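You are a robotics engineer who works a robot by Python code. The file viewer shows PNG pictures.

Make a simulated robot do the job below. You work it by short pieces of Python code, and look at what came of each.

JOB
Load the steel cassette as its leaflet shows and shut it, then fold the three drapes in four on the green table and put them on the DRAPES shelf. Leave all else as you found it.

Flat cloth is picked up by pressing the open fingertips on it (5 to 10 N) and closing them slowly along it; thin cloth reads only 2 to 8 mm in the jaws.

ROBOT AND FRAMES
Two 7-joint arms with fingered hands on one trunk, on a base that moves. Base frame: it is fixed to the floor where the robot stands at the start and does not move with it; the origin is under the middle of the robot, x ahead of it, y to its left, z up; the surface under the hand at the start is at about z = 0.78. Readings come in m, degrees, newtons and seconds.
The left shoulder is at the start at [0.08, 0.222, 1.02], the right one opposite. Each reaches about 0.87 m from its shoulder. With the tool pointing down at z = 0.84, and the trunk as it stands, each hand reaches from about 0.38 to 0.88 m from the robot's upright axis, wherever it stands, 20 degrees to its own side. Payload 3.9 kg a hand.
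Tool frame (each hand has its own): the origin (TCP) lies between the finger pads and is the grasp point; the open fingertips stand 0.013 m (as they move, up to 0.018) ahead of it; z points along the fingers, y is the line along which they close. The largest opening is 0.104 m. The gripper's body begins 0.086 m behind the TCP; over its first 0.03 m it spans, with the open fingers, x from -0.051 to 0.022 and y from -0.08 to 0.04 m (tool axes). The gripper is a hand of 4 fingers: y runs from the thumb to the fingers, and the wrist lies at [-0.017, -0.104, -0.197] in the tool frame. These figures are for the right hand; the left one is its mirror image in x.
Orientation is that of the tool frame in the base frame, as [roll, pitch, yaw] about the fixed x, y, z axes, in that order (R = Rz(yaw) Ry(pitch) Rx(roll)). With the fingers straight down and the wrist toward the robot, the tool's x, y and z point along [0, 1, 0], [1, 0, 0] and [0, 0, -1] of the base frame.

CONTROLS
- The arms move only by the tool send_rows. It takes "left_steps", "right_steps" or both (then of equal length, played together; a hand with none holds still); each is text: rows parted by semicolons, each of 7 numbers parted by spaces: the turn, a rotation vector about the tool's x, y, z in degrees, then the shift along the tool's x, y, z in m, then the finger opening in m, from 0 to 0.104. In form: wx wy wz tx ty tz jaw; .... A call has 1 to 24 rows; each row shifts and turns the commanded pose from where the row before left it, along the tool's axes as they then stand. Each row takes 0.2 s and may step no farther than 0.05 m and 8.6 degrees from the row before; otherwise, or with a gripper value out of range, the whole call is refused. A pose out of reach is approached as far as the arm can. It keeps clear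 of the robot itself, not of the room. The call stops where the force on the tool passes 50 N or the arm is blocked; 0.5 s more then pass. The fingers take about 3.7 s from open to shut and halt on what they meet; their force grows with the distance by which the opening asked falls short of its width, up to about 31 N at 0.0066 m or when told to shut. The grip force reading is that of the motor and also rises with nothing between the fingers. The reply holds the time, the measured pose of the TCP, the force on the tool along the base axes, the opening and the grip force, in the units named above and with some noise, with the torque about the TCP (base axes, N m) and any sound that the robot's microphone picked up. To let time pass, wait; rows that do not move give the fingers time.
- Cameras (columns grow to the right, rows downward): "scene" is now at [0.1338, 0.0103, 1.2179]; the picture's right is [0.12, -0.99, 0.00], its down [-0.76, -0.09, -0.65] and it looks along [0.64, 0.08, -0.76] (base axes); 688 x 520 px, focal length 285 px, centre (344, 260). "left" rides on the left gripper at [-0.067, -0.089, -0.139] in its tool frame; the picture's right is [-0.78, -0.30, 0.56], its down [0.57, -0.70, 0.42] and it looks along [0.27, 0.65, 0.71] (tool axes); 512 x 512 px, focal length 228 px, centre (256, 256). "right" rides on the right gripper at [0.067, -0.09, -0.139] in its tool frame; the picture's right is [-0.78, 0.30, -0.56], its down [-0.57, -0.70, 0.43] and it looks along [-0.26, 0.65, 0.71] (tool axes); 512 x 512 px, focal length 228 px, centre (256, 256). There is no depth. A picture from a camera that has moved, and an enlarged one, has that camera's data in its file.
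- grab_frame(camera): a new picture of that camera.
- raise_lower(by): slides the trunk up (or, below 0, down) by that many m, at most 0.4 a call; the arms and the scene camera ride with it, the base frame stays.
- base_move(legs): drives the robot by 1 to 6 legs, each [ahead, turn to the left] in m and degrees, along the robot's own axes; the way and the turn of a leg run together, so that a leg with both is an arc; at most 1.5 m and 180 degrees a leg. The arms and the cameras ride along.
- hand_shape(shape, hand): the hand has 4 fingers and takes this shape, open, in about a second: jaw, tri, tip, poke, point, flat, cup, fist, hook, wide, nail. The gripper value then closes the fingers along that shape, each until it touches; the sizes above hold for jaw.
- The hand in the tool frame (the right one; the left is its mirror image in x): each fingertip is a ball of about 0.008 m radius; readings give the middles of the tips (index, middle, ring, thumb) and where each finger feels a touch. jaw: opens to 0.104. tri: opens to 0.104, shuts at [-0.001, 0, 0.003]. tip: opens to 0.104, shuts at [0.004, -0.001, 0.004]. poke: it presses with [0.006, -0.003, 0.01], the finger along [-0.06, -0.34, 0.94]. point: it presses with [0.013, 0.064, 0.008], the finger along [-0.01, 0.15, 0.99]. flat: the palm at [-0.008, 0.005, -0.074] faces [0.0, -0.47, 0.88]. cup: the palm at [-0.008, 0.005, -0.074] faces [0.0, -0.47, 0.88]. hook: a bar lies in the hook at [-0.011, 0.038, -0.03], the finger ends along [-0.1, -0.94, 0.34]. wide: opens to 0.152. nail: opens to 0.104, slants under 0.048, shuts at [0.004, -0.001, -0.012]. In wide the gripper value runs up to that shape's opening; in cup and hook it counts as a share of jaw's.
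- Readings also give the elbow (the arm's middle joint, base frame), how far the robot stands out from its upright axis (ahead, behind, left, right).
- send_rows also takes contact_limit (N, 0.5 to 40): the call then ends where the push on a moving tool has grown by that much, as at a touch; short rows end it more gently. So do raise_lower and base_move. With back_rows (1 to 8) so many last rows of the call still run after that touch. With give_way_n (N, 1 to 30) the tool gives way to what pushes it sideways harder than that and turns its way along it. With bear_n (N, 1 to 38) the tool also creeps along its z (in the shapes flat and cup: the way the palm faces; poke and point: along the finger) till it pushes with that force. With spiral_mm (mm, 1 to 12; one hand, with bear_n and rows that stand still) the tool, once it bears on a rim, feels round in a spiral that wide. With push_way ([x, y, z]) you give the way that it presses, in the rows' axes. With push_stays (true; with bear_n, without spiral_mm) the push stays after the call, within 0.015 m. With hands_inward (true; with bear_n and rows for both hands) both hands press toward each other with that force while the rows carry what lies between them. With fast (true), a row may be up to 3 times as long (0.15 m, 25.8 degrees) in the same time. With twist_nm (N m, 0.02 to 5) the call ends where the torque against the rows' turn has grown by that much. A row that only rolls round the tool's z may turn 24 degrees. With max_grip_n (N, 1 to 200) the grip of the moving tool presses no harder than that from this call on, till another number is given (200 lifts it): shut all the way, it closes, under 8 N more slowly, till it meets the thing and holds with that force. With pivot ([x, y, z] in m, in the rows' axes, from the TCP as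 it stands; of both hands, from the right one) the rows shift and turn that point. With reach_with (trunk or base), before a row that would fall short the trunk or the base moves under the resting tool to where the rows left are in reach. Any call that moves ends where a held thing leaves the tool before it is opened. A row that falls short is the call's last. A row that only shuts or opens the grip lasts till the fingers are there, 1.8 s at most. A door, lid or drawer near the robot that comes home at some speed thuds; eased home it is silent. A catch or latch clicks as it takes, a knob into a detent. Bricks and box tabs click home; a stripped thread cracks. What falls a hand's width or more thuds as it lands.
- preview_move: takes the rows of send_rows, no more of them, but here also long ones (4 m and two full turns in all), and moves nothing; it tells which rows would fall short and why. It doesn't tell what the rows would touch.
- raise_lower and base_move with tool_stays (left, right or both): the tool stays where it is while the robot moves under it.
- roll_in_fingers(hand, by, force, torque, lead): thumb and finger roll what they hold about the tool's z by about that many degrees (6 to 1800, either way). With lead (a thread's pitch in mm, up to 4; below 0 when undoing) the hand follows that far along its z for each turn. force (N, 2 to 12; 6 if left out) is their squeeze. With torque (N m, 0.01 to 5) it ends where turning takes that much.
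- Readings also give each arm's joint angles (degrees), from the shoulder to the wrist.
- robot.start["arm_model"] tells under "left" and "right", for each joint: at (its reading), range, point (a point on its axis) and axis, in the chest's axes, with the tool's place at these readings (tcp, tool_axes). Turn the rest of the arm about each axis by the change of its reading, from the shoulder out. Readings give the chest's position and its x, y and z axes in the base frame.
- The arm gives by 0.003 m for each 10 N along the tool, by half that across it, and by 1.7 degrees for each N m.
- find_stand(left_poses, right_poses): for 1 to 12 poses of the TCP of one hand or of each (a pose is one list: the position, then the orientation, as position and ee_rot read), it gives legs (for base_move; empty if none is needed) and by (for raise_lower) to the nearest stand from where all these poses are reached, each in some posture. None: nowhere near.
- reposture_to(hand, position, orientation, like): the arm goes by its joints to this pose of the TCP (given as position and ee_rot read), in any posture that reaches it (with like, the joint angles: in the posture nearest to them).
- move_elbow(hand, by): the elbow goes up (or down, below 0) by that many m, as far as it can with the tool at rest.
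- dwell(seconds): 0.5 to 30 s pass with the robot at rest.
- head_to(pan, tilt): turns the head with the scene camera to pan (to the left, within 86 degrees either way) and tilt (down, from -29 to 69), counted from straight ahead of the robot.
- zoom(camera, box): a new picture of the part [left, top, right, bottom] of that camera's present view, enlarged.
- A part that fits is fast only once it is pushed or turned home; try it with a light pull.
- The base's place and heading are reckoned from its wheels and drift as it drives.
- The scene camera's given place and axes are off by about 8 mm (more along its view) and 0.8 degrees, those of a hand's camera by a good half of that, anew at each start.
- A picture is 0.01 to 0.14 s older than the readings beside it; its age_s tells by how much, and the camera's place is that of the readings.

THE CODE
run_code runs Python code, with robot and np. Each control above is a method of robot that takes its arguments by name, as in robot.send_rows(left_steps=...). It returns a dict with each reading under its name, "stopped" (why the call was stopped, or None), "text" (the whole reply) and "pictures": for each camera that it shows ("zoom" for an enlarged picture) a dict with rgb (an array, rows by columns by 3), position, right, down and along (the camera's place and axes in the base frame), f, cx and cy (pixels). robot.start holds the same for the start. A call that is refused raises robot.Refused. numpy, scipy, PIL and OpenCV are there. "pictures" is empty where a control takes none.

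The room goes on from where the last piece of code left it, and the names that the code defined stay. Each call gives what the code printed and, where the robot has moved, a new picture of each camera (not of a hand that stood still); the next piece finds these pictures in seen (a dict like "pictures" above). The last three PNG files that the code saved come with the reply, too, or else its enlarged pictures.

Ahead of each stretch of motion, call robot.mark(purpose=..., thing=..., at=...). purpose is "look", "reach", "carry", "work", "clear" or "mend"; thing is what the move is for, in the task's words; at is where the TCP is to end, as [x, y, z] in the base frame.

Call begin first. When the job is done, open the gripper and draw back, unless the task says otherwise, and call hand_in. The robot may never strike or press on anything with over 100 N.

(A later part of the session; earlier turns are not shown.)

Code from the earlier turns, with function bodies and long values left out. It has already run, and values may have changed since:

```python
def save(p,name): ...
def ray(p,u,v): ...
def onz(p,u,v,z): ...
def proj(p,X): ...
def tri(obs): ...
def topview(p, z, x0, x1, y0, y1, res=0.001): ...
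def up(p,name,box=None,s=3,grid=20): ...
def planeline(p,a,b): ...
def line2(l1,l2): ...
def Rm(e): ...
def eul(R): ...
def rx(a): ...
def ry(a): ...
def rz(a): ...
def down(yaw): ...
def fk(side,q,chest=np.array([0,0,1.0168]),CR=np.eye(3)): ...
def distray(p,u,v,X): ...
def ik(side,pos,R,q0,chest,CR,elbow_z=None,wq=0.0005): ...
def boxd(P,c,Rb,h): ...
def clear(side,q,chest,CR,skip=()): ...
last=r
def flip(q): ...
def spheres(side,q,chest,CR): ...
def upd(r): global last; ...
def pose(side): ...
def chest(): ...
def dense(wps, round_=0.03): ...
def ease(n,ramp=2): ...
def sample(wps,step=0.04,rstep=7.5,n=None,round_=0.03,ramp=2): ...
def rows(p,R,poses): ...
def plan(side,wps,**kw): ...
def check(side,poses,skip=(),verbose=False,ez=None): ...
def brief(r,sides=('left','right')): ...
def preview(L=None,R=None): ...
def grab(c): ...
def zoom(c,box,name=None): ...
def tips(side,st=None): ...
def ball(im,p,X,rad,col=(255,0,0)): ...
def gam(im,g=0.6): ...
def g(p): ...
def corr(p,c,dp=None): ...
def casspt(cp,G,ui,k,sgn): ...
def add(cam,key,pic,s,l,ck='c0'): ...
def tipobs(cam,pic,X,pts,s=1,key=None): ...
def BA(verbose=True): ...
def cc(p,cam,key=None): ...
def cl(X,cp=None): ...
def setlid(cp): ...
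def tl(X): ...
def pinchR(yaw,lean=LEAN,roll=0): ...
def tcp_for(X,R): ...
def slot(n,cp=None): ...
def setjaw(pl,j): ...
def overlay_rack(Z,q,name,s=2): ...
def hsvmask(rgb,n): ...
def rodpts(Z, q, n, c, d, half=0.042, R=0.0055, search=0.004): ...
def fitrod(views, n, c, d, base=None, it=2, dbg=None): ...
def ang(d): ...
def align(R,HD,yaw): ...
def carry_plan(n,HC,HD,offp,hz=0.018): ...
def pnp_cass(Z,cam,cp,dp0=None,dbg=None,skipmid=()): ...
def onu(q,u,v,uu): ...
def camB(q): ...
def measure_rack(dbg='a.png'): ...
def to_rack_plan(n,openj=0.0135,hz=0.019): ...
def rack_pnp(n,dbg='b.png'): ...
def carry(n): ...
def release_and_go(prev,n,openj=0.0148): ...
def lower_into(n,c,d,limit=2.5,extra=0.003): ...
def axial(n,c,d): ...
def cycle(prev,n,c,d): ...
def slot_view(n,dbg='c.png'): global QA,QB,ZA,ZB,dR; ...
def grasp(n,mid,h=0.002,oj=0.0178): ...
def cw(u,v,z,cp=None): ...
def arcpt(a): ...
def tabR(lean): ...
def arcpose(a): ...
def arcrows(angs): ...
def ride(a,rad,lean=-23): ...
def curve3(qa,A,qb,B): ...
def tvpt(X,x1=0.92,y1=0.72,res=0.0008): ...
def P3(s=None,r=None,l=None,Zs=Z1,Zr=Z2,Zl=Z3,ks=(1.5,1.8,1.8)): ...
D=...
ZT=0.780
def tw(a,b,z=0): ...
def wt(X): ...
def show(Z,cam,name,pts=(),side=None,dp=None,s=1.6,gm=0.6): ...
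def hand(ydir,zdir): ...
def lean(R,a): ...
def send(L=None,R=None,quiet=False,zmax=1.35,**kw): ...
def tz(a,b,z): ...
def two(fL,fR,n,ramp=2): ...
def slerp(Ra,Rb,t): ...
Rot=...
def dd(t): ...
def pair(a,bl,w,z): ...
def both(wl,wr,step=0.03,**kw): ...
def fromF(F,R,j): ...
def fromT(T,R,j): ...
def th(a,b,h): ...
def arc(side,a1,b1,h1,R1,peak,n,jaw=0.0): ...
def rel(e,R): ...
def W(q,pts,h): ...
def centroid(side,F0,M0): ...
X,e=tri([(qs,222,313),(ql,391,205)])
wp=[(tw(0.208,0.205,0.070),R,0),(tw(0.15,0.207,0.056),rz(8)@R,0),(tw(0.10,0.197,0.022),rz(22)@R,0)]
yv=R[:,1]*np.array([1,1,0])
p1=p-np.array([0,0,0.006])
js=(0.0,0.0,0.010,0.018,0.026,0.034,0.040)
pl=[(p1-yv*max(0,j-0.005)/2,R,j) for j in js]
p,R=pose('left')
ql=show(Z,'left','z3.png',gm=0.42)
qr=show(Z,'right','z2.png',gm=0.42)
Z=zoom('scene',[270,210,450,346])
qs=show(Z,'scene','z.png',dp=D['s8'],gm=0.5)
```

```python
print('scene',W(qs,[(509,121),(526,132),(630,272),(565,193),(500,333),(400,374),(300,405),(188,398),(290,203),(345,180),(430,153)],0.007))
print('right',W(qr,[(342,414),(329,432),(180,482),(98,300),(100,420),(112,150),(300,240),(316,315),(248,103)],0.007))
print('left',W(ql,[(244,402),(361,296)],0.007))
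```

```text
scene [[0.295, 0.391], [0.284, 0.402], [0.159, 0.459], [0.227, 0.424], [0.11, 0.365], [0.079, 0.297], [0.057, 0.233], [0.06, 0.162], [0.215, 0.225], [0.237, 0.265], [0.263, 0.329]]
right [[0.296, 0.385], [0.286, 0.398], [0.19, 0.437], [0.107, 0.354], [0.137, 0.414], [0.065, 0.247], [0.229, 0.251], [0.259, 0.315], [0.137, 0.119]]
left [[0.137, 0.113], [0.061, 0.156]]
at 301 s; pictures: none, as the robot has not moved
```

```python
def rotax(ax,deg): return Rot.from_rotvec(np.array(ax,float)/np.linalg.norm(ax)*np.radians(deg)).as_matrix()
def pairR(psi,tau=0,rho=14,dy=5):
    c=np.array([np.cos(np.radians(psi)),np.sin(np.radians(psi)),0])
    n=np.array([c[1],-c[0],0])
    RL=rotax(c,-tau)@rotax(n,-rho)@down(psi-dy); RR=rotax(c,-tau)@rotax(n,rho)@down(psi+dy)
    return RL,RR,c,n
psi=29.0; j0=0.045
RLq,RRq,c,nn=pairR(psi,tau=3.0)
Mx=tw(0.1555,0.282,0)
def tipsAt(side,R,j):
    s=1 if side=='right' else -1
    return np.array([[s*0.009,j/2+0.008,0.004],[-s*0.011,j/2+0.0085,0.0036],[0,-j/2-0.009,0.003]])@R.T
for sd,R in (('left',RLq),('right',RRq)): print(sd,tipsAt(sd,R,j0).round(4),[ (tipsAt(sd,R,j0)@c).round(4),(tipsAt(sd,R,j0)@nn).round(4)])
def placeTCP(side,R,j,off):
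    T=tipsAt(side,R,j); mid=(T[1]+T[2])/2; p=Mx+c*off-mid*np.array([1,1,0]); return p
GL=placeTCP('left',RLq,j0,0.055); GR=placeTCP('right',RRq,j0,-0.055)
GL[2]=ZT+0.027; GR[2]=ZT+0.03
print(wt(GL),wt(GR),np.linalg.norm(GL-GR))
camL=GL+RLq@np.array([-0.067,-0.089,-0.139]); camR=GR+RRq@np.array([0.067,-0.09,-0.139]); print('cam gap',np.linalg.norm(camL-camR))
wl=[(GL+np.array([0.02,0.02,0.035]),RLq,j0),(GL,RLq,j0)]
wr=[(GR+np.array([-0.01,-0.05,0.07]),down(95),j0),(GR+np.array([-0.008,-0.006,0.03]),RRq,j0),(GR,RRq,j0)]
plR=plan('right',wr,step=0.03,round_=0.02); plL=plan('left',wl,n=14,round_=0.02); plL=plL+[plL[-1]]*(len(plR)-len(plL))
print(len(plR)); check('left',plL); check('right',plR); preview(L=plL,R=plR)
```

```text
left [[ 0.0036 -0.0318  0.0005]
 [ 0.0218 -0.0246 -0.0038]
 [-0.0134  0.0282 -0.0052]] [array([-0.0122,  0.0071,  0.0019]), array([ 0.0296,  0.0321, -0.0312])]
right [[ 0.0251 -0.02    0.0005]
 [ 0.0093 -0.0315 -0.0038]
 [-0.0168  0.0263 -0.0052]] [array([ 0.0122, -0.0071, -0.0019]), array([ 0.0296,  0.0321, -0.0312])]
[0.2006 0.2595 0.027 ] [0.1099 0.3037 0.03  ] 0.10096634219890455
cam gap 0.053877386340798576
22
end q [ 43.  22. -46.  74.  77. -60. -29.] {'table': (0.038, 'hand', 13), 'shelf': (0.116, 'wrist', 9), 'shelf2': (0.165, 'wrist', 9), 'wall': (0.328, 'hand', 10), 'cass': (0.206, 'hand', 13), 'model': (0.126, 'fore', 13), 'leaflet': (0.306, 'hand', 10)}
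end q [  36.   33.  -77.  109.    5. -108.  142.] {'table': (0.041, 'hand', 21), 'shelf': (0.129, 'wrist', 0), 'shelf2': (0.371, 'cam', 20), 'wall': (0.344, 'hand', 0), 'cass': (0.149, 'hand', 12), 'model': (0.225, 'cam', 21), 'leaflet': (0.151, 'wrist', 0)}
every row is in reach
left fingertips at the last pose, as now bent (base frame): [[0.466, 0.331, 0.807], [0.484, 0.339, 0.802], [0.497, 0.387, 0.851], [0.451, 0.387, 0.801]]
right fingertips at the last pose, as now bent (base frame): [[0.399, 0.293, 0.81], [0.383, 0.281, 0.806], [0.334, 0.296, 0.855], [0.358, 0.337, 0.805]]
at 301 s; pictures: scene
```

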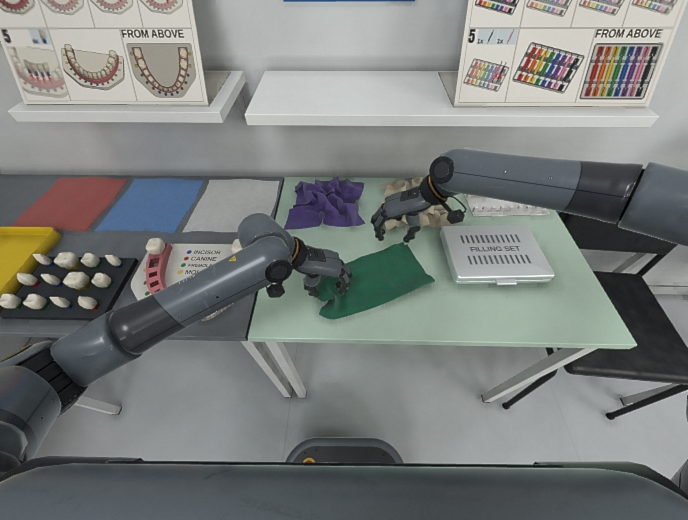

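```python
def handpts(side,p,R,j):
    s=1 if side=='right' else -1
    S=[]
    for x in (0.012,-0.011):
        S+= [((x,j/2+0.008,0.003),0.009),((x,j/2+0.022,-0.02),0.011),((x,0.045+j/4,-0.045),0.011),((x,0.035,-0.085),0.014)]
    S+=[((-0.036,0.035,-0.06),0.014),((-0.036,0.03,-0.09),0.015),((-0.03,-0.005,-0.06),0.01),((0,-j/2-0.009,0.003),0.009),((0,-j/2-0.025,-0.025),0.012),((0.002,-0.055,-0.06),0.018),((0.0,-0.06,-0.1),0.025),((-0.02,-0.01,-0.11),0.032),((-0.015,-0.05,-0.14),0.035),((-0.017,-0.08,-0.165),0.04),((-0.017,-0.104,-0.197),0.05),((-0.017,-0.125,-0.235),0.055),((0.067,-0.09,-0.143),0.016),((0.035,-0.088,-0.158),0.012)]
    P=np.array([a for a,_ in S])*np.array([s,1,1]); return p+P@R.T,np.array([b for _,b in S])
def gap(plL,plR):
    out=[]
    for a,b in zip(plL,plR):
        A,ra=handpts('left',*a); B,rb=handpts('right',*b)
        d=np.linalg.norm(A[:,None]-B[None],axis=2)-ra[:,None]-rb[None]; out.append(d.min())
    return np.round(out,3)
RLq,RRq,c,nn=pairR(psi,tau=1.8)
GL=placeTCP('left',RLq,j0,0.056); GR=placeTCP('right',RRq,j0,-0.056); GL[2]=ZT+0.027; GR[2]=ZT+0.03
wl=[(GL+np.array([0.02,0.02,0.035]),RLq,j0),(GL,RLq,j0)]
wr=[(GR+np.array([-0.01,-0.06,0.07]),down(95),j0),(GR+np.array([-0.012,-0.008,0.03]),RRq,j0),(GR,RRq,j0)]
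plR=plan('right',wr,step=0.03,round_=0.02); plL=plan('left',wl,n=len(plR),round_=0.02)
print(gap(plL,plR))
```

```text
[0.087 0.081 0.072 0.063 0.055 0.051 0.047 0.046 0.048 0.055 0.066 0.073
 0.075 0.078 0.084 0.088 0.089 0.082 0.066 0.048 0.032 0.026]
at 301 s; pictures: none, as the robot has not moved
```

```python
robot.mark(purpose='reach',thing='green drape',at=list(GR-np.array([0,0,0.012])))
r=send(L=plL,R=plR)
FL0,ML0,FR0,MR0=[np.array(last[k]) for k in ('left_force','left_moment','right_force','right_moment')]
def land(side,h=0.008): return [np.array([t[0],t[1],ZT+h]) for t in tips(side)[[0,1,3]]]
Z=zoom('left',[60,120,460,512]); ql=show(Z,'left','z3.png',gm=0.42,pts=land('left')+land('right'))
Z=zoom('right',[60,120,460,512]); qr=show(Z,'right','z2.png',gm=0.42,pts=land('left')+land('right'))
Z=zoom('scene',[270,210,450,346]); qs=show(Z,'scene','z.png',dp=D['s8'],gm=0.5,pts=land('left')+land('right'))
```

```text
t=305.6 stop=None
 left p=[0.4641, 0.3609, 0.8064] rot=[176.9, 13.7, 23.6] F=[-0.1, 0.4, -0.3] M=[-0.09, -0.01, 0.0] open=0.0443 grip=0.0 q=[44.1, 21.5, -46.2, 73.2, 76.3, -60.1, -28.3] elbow=[0.1679, 0.6591, 1.0361]
 right p=[0.3736, 0.31, 0.8105] rot=[176.6, -13.8, 34.9] F=[0.2, 0.5, -0.1] M=[-0.07, 0.02, -0.06] open=0.0443 grip=0.0 q=[40.8, 35.8, -81.2, 110.8, 11.5, -106.3, 146.8] elbow=[0.1759, 0.0339, 1.037]
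  | left joints allow a turn about the tool's z of: [30.0, -20.0]
  | right joints allow a turn about the tool's z of: [30.0, -360.0]
at 306 s; pictures: scene, right, left, z3.png, z2.png, z.png
```

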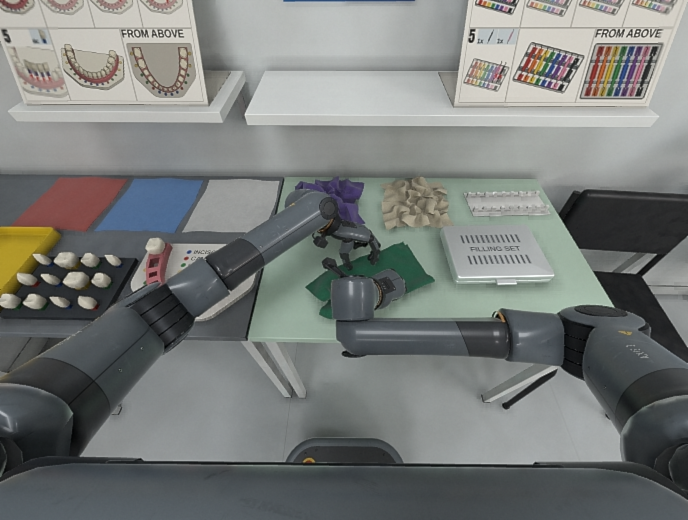

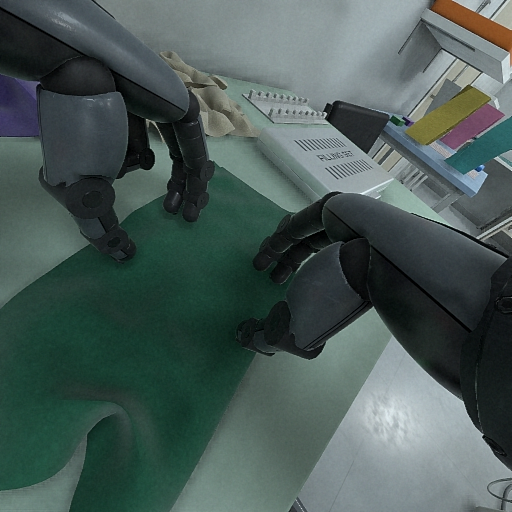

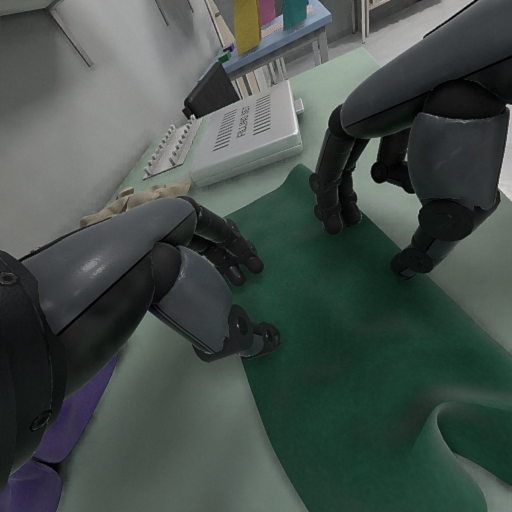

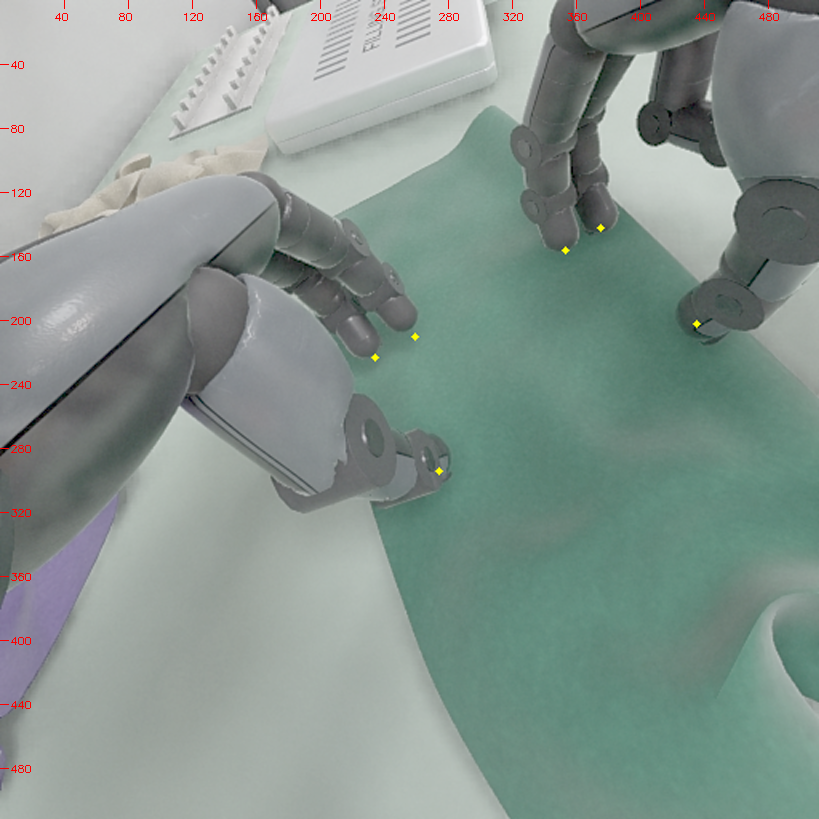

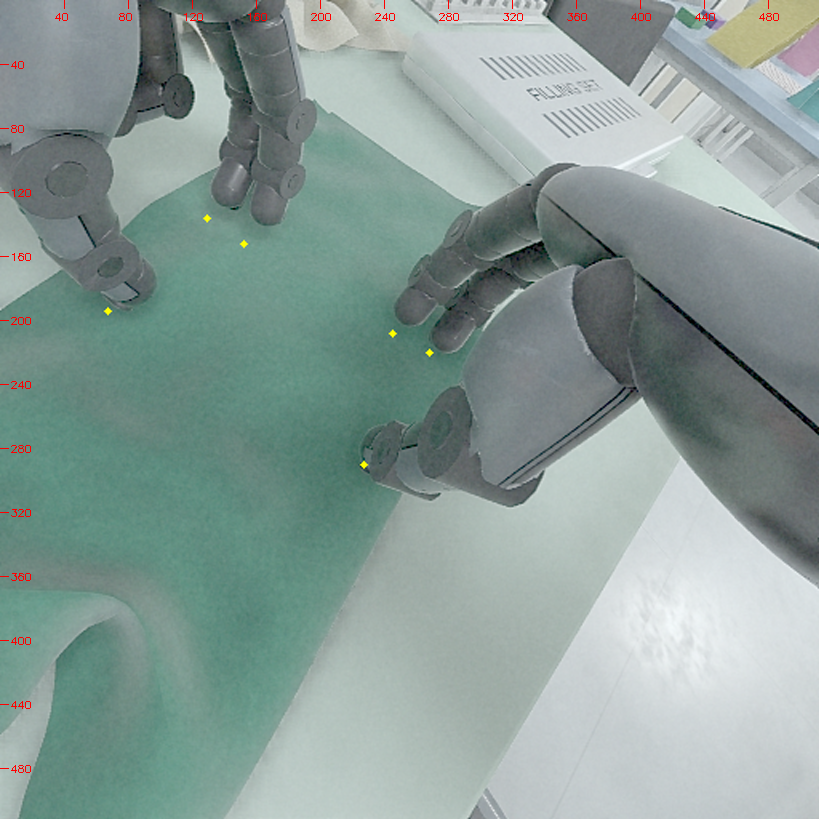

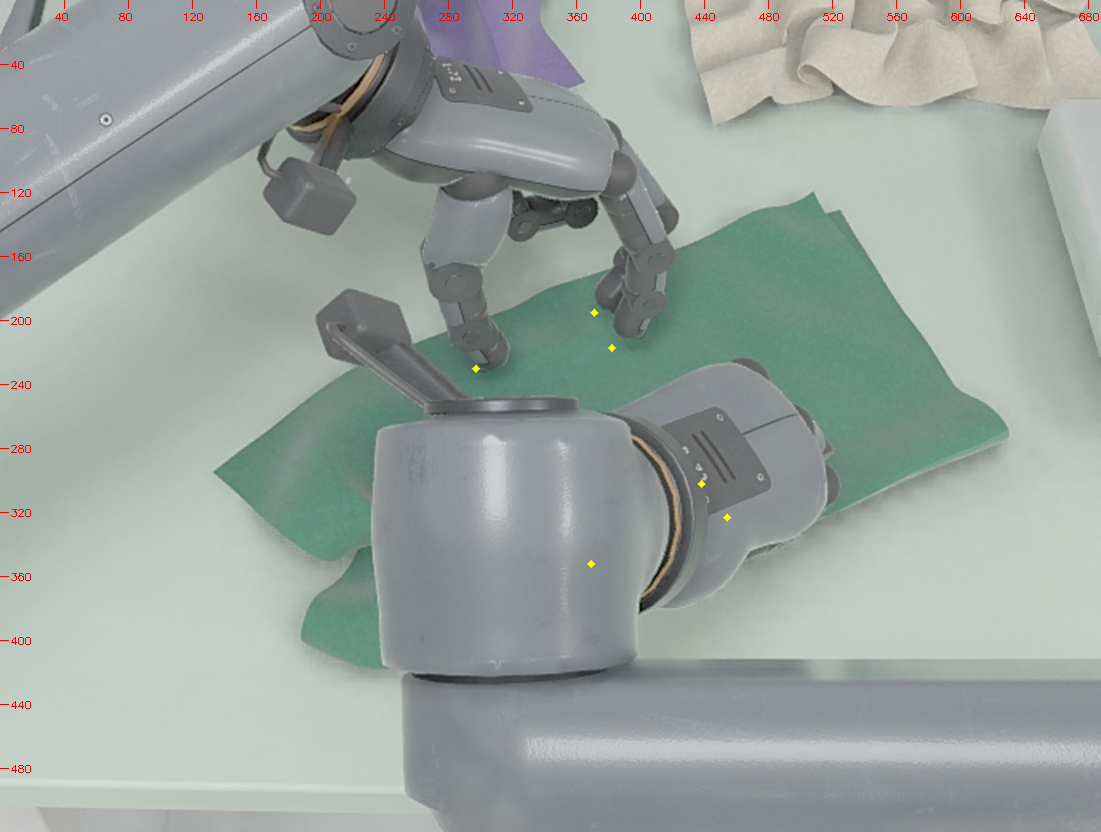

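```python
pL,RL=pose('left'); pR,RR=pose('right')
qL=pL-0.006*nn+np.array([0,0,-0.008]); qR=pR+np.array([0,0,-0.008])
r=send(L=[(qL,RL,j0)]*6,R=[(qR,RR,j0)]*6,bear_n=6)
print(centroid('left',FL0,ML0),centroid('right',FR0,MR0)); print(tips('left'),tips('right'))
```

```text
t=307.0 stop=None
 left p=[0.4606, 0.3657, 0.7949] rot=[176.9, 13.5, 23.5] F=[0.8, 1.2, 6.1] M=[0.08, 0.0, -0.02] open=0.0448 grip=0.1 q=[43.1, 21.4, -46.3, 72.5, 76.3, -59.4, -29.8] elbow=[0.165, 0.6601, 1.0319]
 right p=[0.3746, 0.3109, 0.7995] rot=[176.8, -13.9, 35.0] F=[-0.8, -1.0, 5.7] M=[0.08, 0.14, 0.0] open=0.0443 grip=0.1 q=[40.3, 35.3, -81.6, 108.8, 10.8, -104.5, 147.0] elbow=[0.1742, 0.0359, 1.0342]
  | left_mean force: [0.57, 1.14, 4.51]
  | right_mean force: [-0.63, -0.36, 4.82]
  | right_touch: [-, -, -, [-0.0071, -0.0326, 0.0124]]
  | left joints allow a turn about the tool's z of: [30.0, -20.0]
  | right joints allow a turn about the tool's z of: [30.0, -360.0]
(array([ 0.0089, -0.0248]), array([0.9, 0.8, 6.4])) (array([-0.0021, -0.033 ]), array([-1. , -1.5,  5.8]))
[[0.463  0.3339 0.7954]
 [0.482  0.3421 0.79  ]
 [0.4952 0.3914 0.8399]
 [0.4478 0.3933 0.7903]] [[0.3994 0.2916 0.7992]
 [0.3836 0.2812 0.7942]
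 [0.3351 0.2946 0.8441]
 [0.3582 0.337  0.7949]]
at 307 s; pictures: scene, right, left
```

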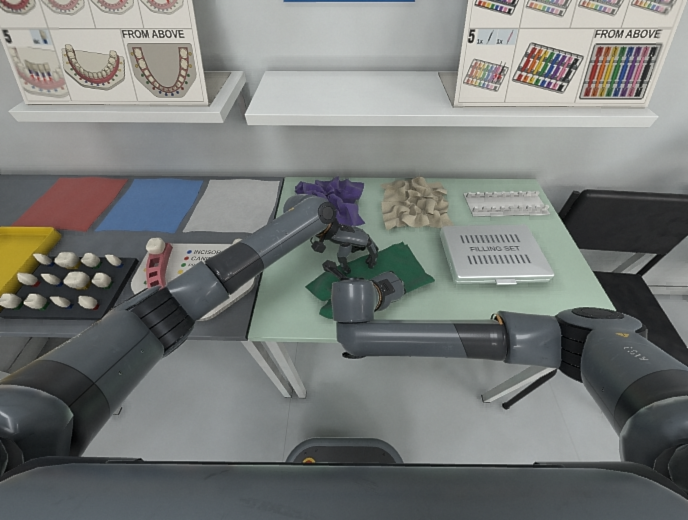

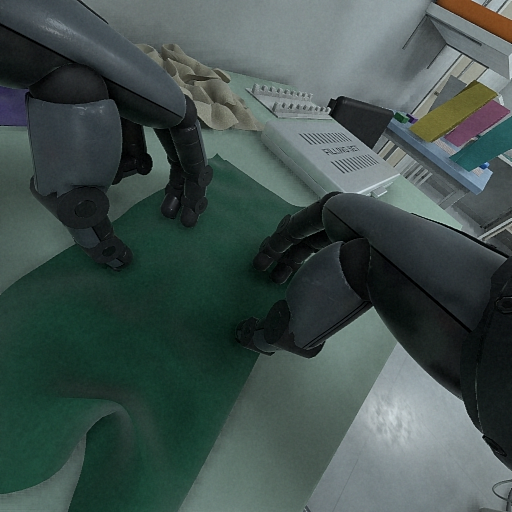

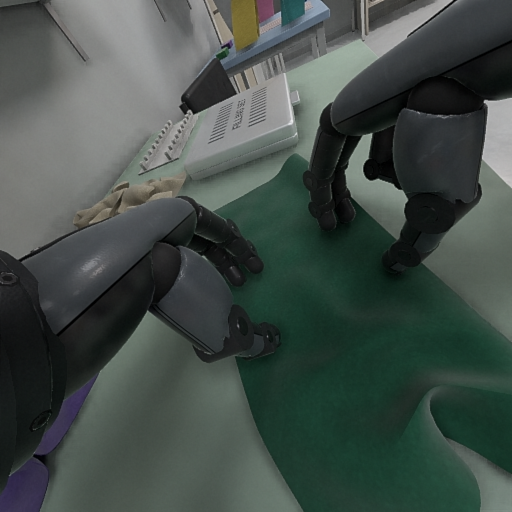

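```python
pL,RL=pose('left'); pR,RR=pose('right')
RL2=rotax(c,1.2)@RL; RR2=rotax(c,1.3)@RR
js=(j0,0.040,0.034,0.028)
r=send(L=[(pL,RL2,j) for j in js],R=[(pR,RR2,j) for j in js],bear_n=7,max_grip_n=12)
print(centroid('left',FL0,ML0),centroid('right',FR0,MR0))
Z=zoom('scene',[270,210,450,346]); qs=show(Z,'scene','z.png',dp=D['s8'],gm=0.5)
```

```text
t=308.5 stop=stopped in row 2 (right hand): the held thing left the tool; the commanded pose is now the measured one
 left p=[0.4605, 0.3648, 0.7941] rot=[177.4, 13.6, 23.6] F=[0.0, 0.0, 1.1] M=[-0.15, -0.05, 0.02] open=0.0275 grip=3.9 q=[43.4, 21.2, -46.5, 72.3, 76.1, -59.7, -29.4] elbow=[0.1661, 0.6588, 1.0333]
 right p=[0.3758, 0.3112, 0.7993] rot=[177.5, -14.3, 34.9] F=[-0.6, 1.5, 4.2] M=[-0.19, 0.01, -0.09] open=0.0403 grip=0.0 q=[40.0, 35.7, -81.2, 109.2, 10.7, -103.8, 146.9] elbow=[0.1731, 0.0339, 1.0341]
  | right_touch: [-, [-0.0165, 0.0274, 0.0134], -, -]
  | left joints allow a turn about the tool's z of: [30.0, -20.0]
  | right joints allow a turn about the tool's z of: [30.0, -360.0]
  | stopped in row 2 (right hand): the held thing left the tool; the commanded pose is now the measured one
(array([0.0088, 0.0508]), array([ 0.1, -0.4,  1.4])) (array([-0.0136,  0.0243]), array([-0.8,  1. ,  4.3]))
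at 309 s; pictures: scene, right, left, z.png
```

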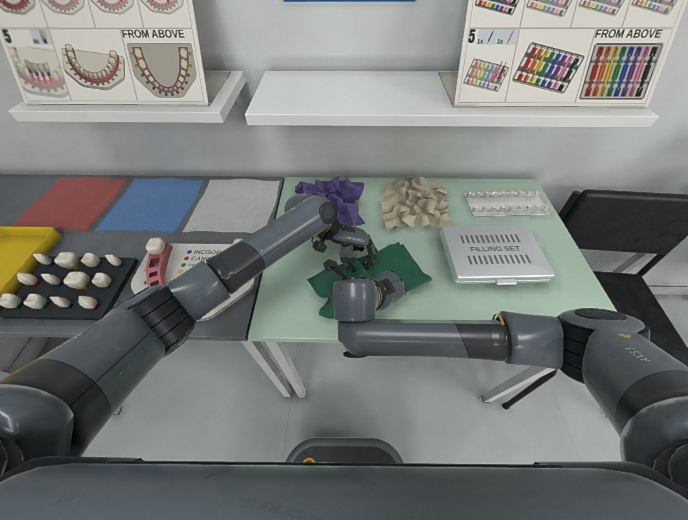

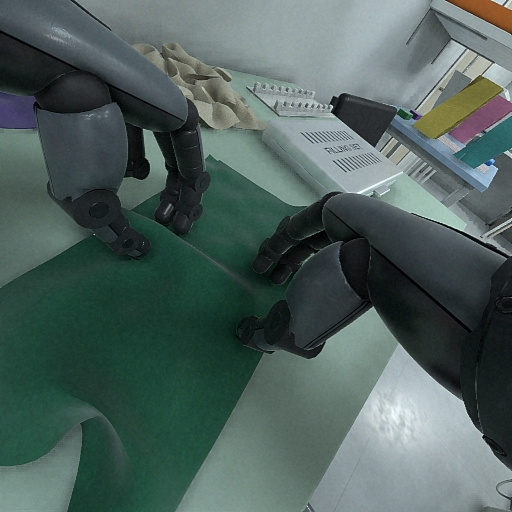

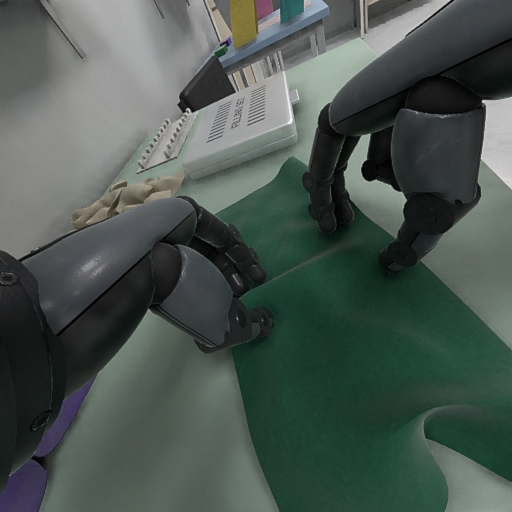

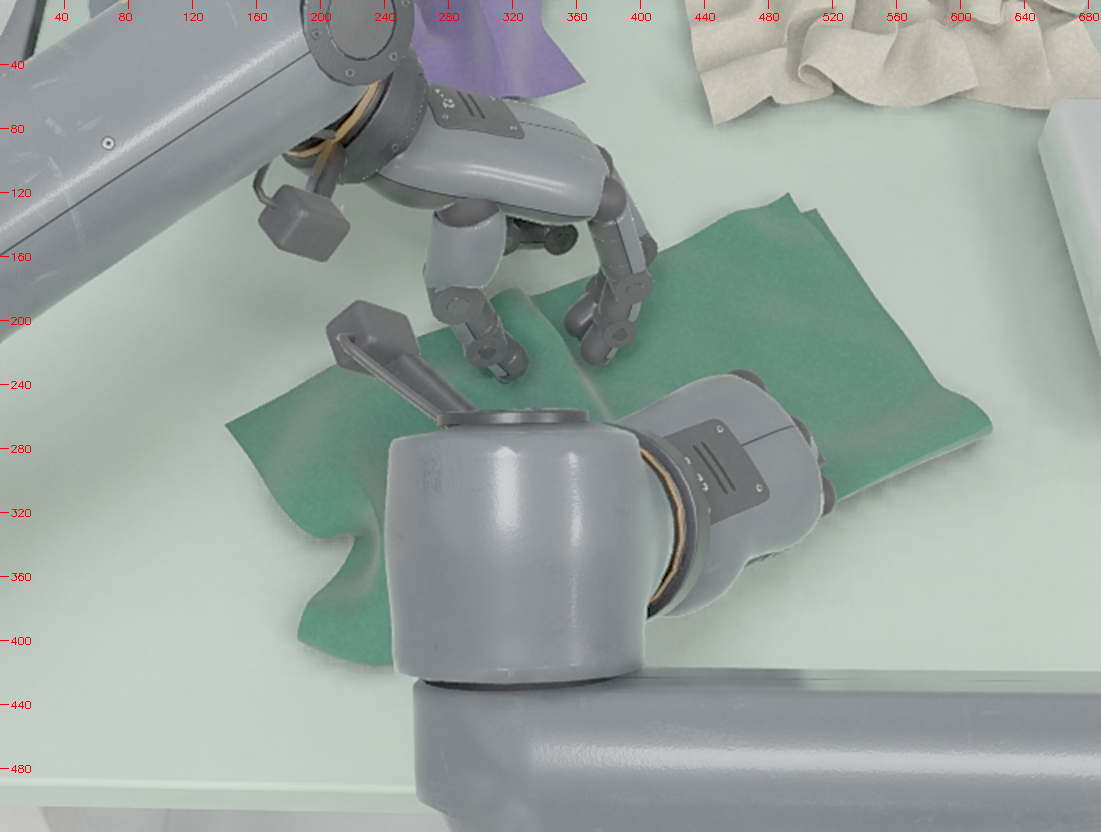

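```python
pL,RL=pose('left'); pR,RR=pose('right')
RL2=rotax(c,-0.4)@RL; RR2=rotax(c,-0.3)@RR
jl=(0.0275,0.0275,0.0275,0.022,0.014,0.0,0.0); jr=(0.040,0.034,0.028,0.022,0.014,0.0,0.0)
r=send(L=[(pL,RL2,j) for j in jl],R=[(pR,RR2,j) for j in jr],bear_n=7,max_grip_n=12)
print(centroid('left',FL0,ML0),centroid('right',FR0,MR0))
Z=zoom('left',[100,140,460,500]); ql=show(Z,'left','z3.png',gm=0.42)
Z=zoom('right',[50,140,410,500]); qr=show(Z,'right','z2.png',gm=0.42)
Z=zoom('scene',[270,210,450,346]); qs=show(Z,'scene','z.png',dp=D['s8'],gm=0.5)
```

```text
t=312.2 stop=None
 left p=[0.4606, 0.3625, 0.7929] rot=[176.5, 13.5, 23.3] F=[0.4, -1.0, 8.4] M=[-0.12, -0.12, 0.01] open=0.0099 grip=12.1 q=[43.2, 20.8, -46.3, 71.7, 76.5, -59.1, -30.5] elbow=[0.1652, 0.6571, 1.0311]
 right p=[0.3776, 0.3107, 0.7974] rot=[177.0, -14.5, 35.0] F=[1.2, -1.0, 8.4] M=[-0.2, 0.06, -0.04] open=0.0131 grip=12.2 q=[39.9, 35.3, -81.4, 108.3, 10.2, -103.6, 146.9] elbow=[0.1729, 0.0359, 1.033]
  | left_mean force: [0.26, -0.43, 6.63]
  | right_mean force: [0.82, -1.0, 7.23]
  | left joints allow a turn about the tool's z of: [30.0, -20.0]
  | right joints allow a turn about the tool's z of: [30.0, -360.0]
(array([0.01  , 0.0083]), array([ 0.5, -1.4,  8.7])) (array([-0.0122,  0.01  ]), array([ 1. , -1.5,  8.5]))
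at 313 s; pictures: scene, right, left, z3.png, z2.png, z.png
```

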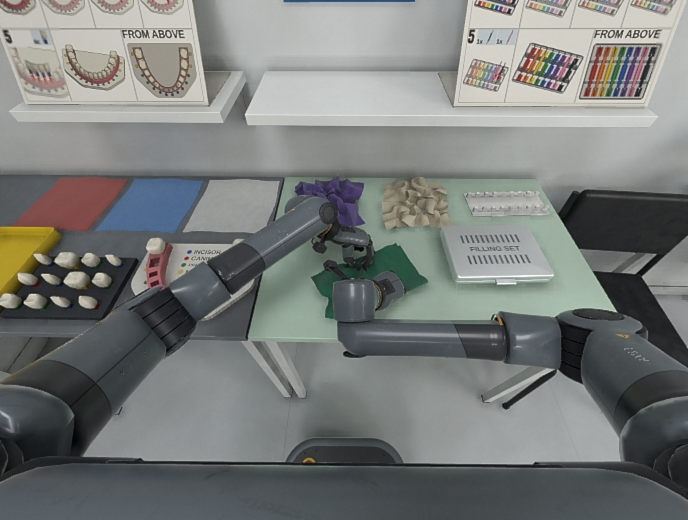

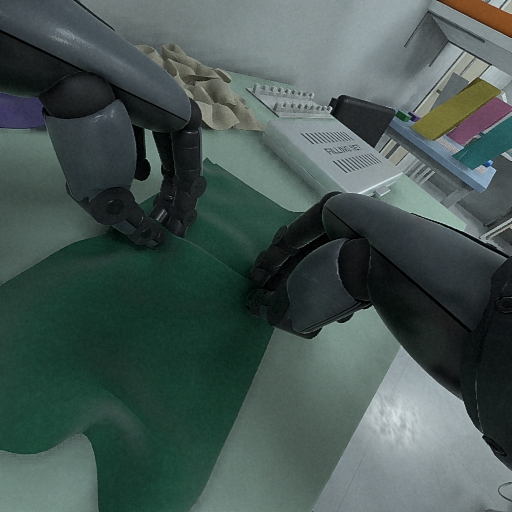

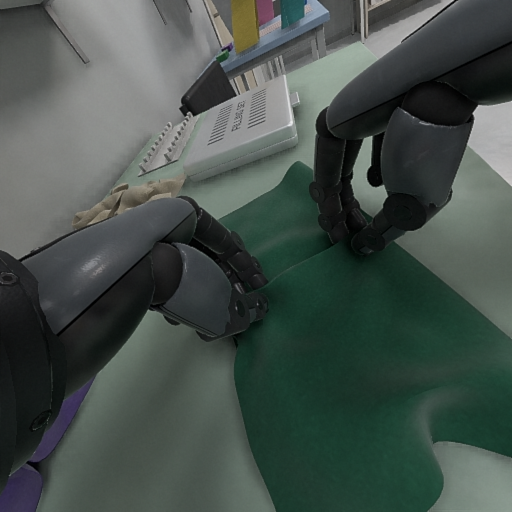

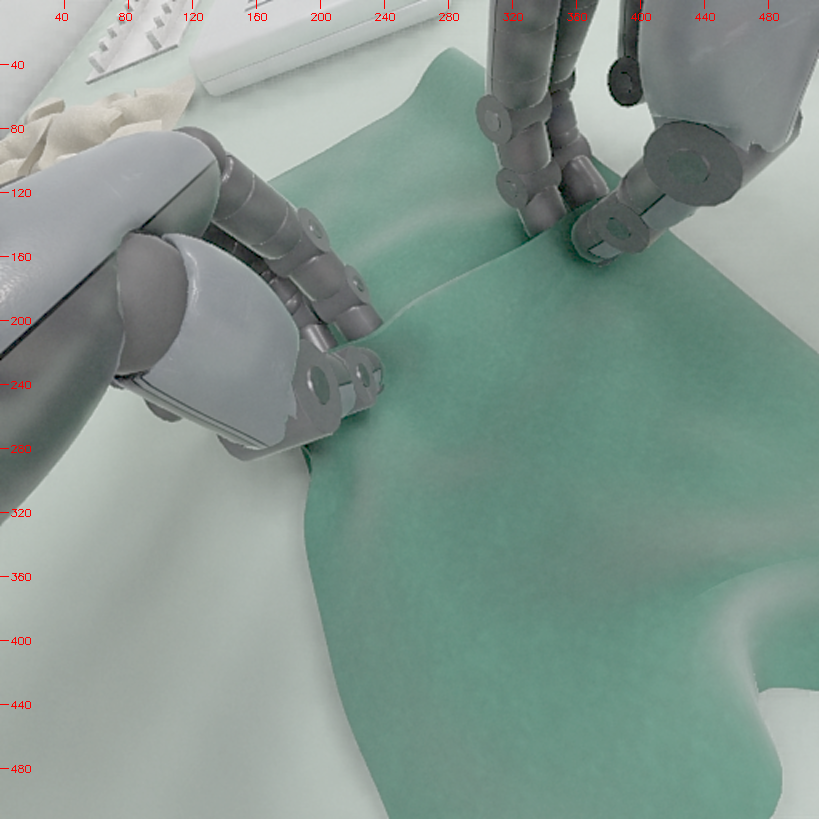

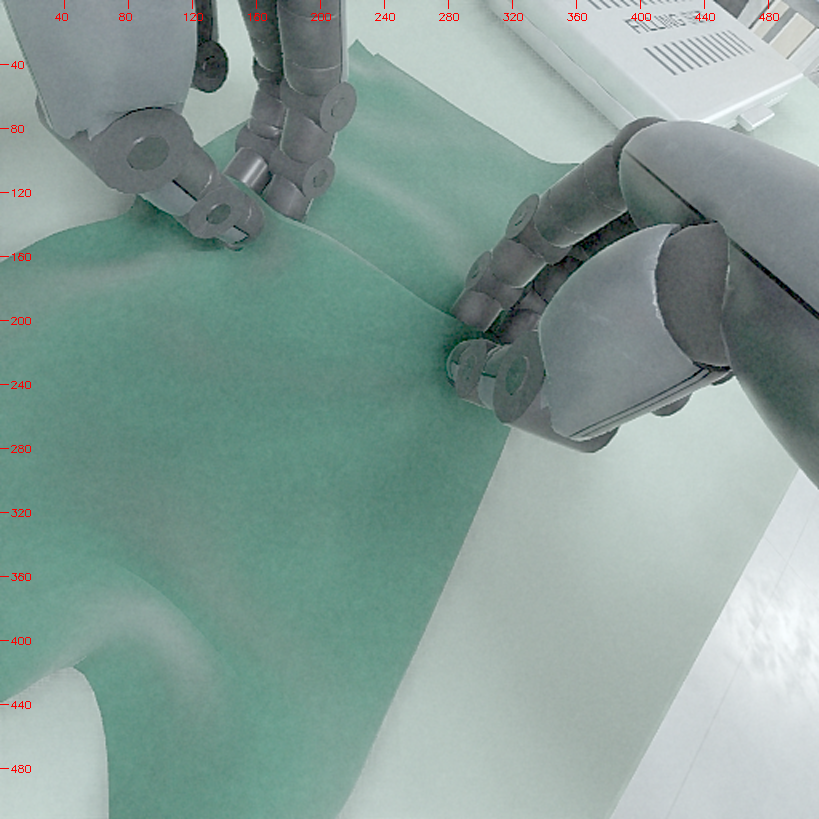

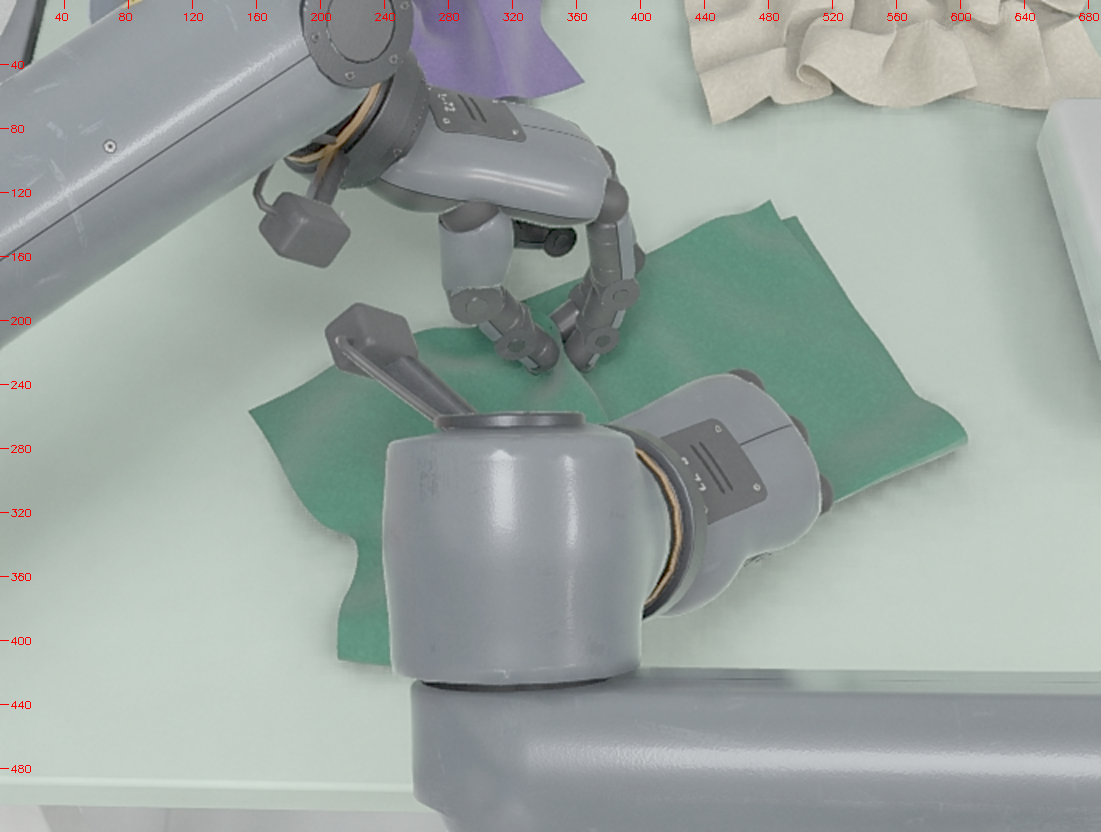

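```python
class Pair:
    def __init__(s,psi):
        pL,RL=pose('left'); pR,RR=pose('right'); s.m=(pL+pR)/2; s.F=down(psi)
        s.oL=s.F.T@(pL-s.m); s.oR=s.F.T@(pR-s.m); s.RL=s.F.T@RL; s.RR=s.F.T@RR
    def now(s):
        pL,RL=pose('left'); pR,RR=pose('right'); F=RL@s.RL.T
        F=slerp(F,RR@s.RR.T,0.5); return (pL+pR)/2,F
    def rows(s,wps,j=0.0,**kw):
        m,F=s.now(); pl=sample([(m,F,j)]+[(np.array(w[0]),w[1],w[2] if len(w)>2 else j) for w in wps],**kw)
        return [(m+F@s.oL,F@s.RL,jj) for m,F,jj in pl],[(m+F@s.oR,F@s.RR,jj) for m,F,jj in pl]
PP=Pair(psi); print(wt(PP.m))
m=PP.m
plL,plR=PP.rows([(m+np.array([0,0,0.06]),down(psi)),(m+np.array([0,0,0.165]),down(psi+4)),(tz(0.25,0.28,0.985),lean(down(93),-10))],step=0.022,rstep=7,round_=0.02)
print(len(plL)); check('left',plL); check('right',plR); preview(L=plL,R=plR)
```

```text
[0.1556 0.2809 0.0151]
18
end q [ 34.  23. -41. 106.  10. -70.  56.] {'table': (0.031, 'hand', 0), 'shelf': (0.096, 'hand', 17), 'shelf2': (0.18, 'wrist', 4), 'wall': (0.315, 'hand', 17), 'cass': (0.206, 'hand', 0), 'model': (0.124, 'fore', 0), 'leaflet': (0.257, 'hand', 8)}
end q [ 61.  68. -76. 116.  29. -44.  87.] {'table': (0.035, 'hand', 0), 'shelf': (0.089, 'hand', 17), 'shelf2': (0.357, 'cam', 4), 'wall': (0.31, 'hand', 17), 'cass': (0.15, 'hand', 0), 'model': (0.229, 'cam', 0), 'leaflet': (0.156, 'hand', 17)}
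every row is in reach
left fingertips at the last pose, as now bent (base frame): [[0.519, 0.382, 0.978], [0.52, 0.401, 0.975], [0.495, 0.435, 1.03], [0.504, 0.39, 0.976]]
right fingertips at the last pose, as now bent (base frame): [[0.53, 0.304, 0.984], [0.534, 0.285, 0.981], [0.509, 0.248, 1.036], [0.513, 0.294, 0.981]]
at 313 s; pictures: scene
```

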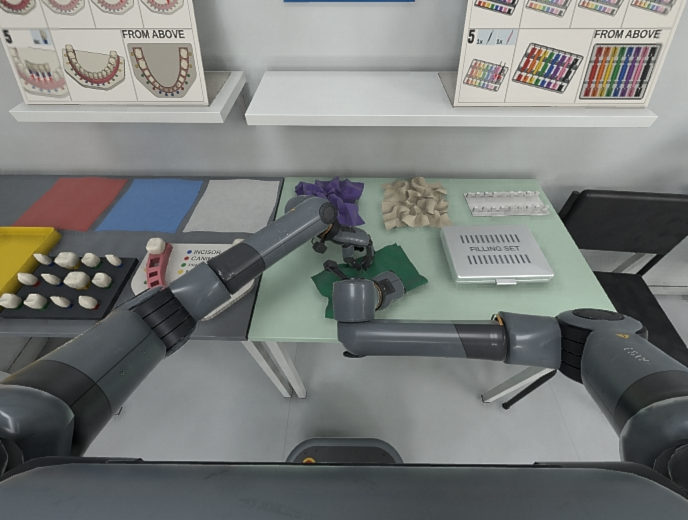

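```python
PP.oL*=0.985; PP.oR*=0.985
plL,plR=PP.rows([(m+np.array([0,0,0.06]),down(psi)),(m+np.array([0,0,0.165]),down(psi+4)),(tz(0.25,0.28,0.985),lean(down(93),-10))],step=0.022,rstep=7,round_=0.02)
robot.mark(purpose='work',thing='green drape',at=list(plR[-1][0]))
r=send(L=plL,R=plR)
Z=zoom('scene',[290,150,430,290]); qs=show(Z,'scene','z.png',dp=D['s8'],gm=0.5)
Z=zoom('left',[150,150,512,512]); ql=show(Z,'left','z3.png',gm=0.42)
Z=zoom('right',[0,150,362,512]); qr=show(Z,'right','z2.png',gm=0.42)
```

```text
t=316.7 stop=None
 left p=[0.5097, 0.3897, 0.9771] rot=[166.6, 12.6, 84.9] F=[-0.4, 0.4, 0.0] M=[-0.01, -0.05, -0.03] open=0.0085 grip=11.8 q=[35.0, 23.7, -42.4, 105.4, 10.6, -69.9, 57.3] elbow=[0.132, 0.6791, 1.0089]
 right p=[0.5196, 0.2943, 0.9829] rot=[167.5, -12.9, 100.9] F=[0.2, 0.4, -0.5] M=[-0.02, 0.0, -0.05] open=0.0117 grip=12.3 q=[59.4, 67.4, -74.4, 115.4, 28.9, -44.9, 85.9] elbow=[0.1799, -0.0639, 1.1921]
  | left joints allow a turn about the tool's z of: [220.0, -40.0]
  | right joints allow a turn about the tool's z of: [50.0, -40.0]
at 318 s; pictures: scene, right, left, z.png, z3.png, z2.png
```

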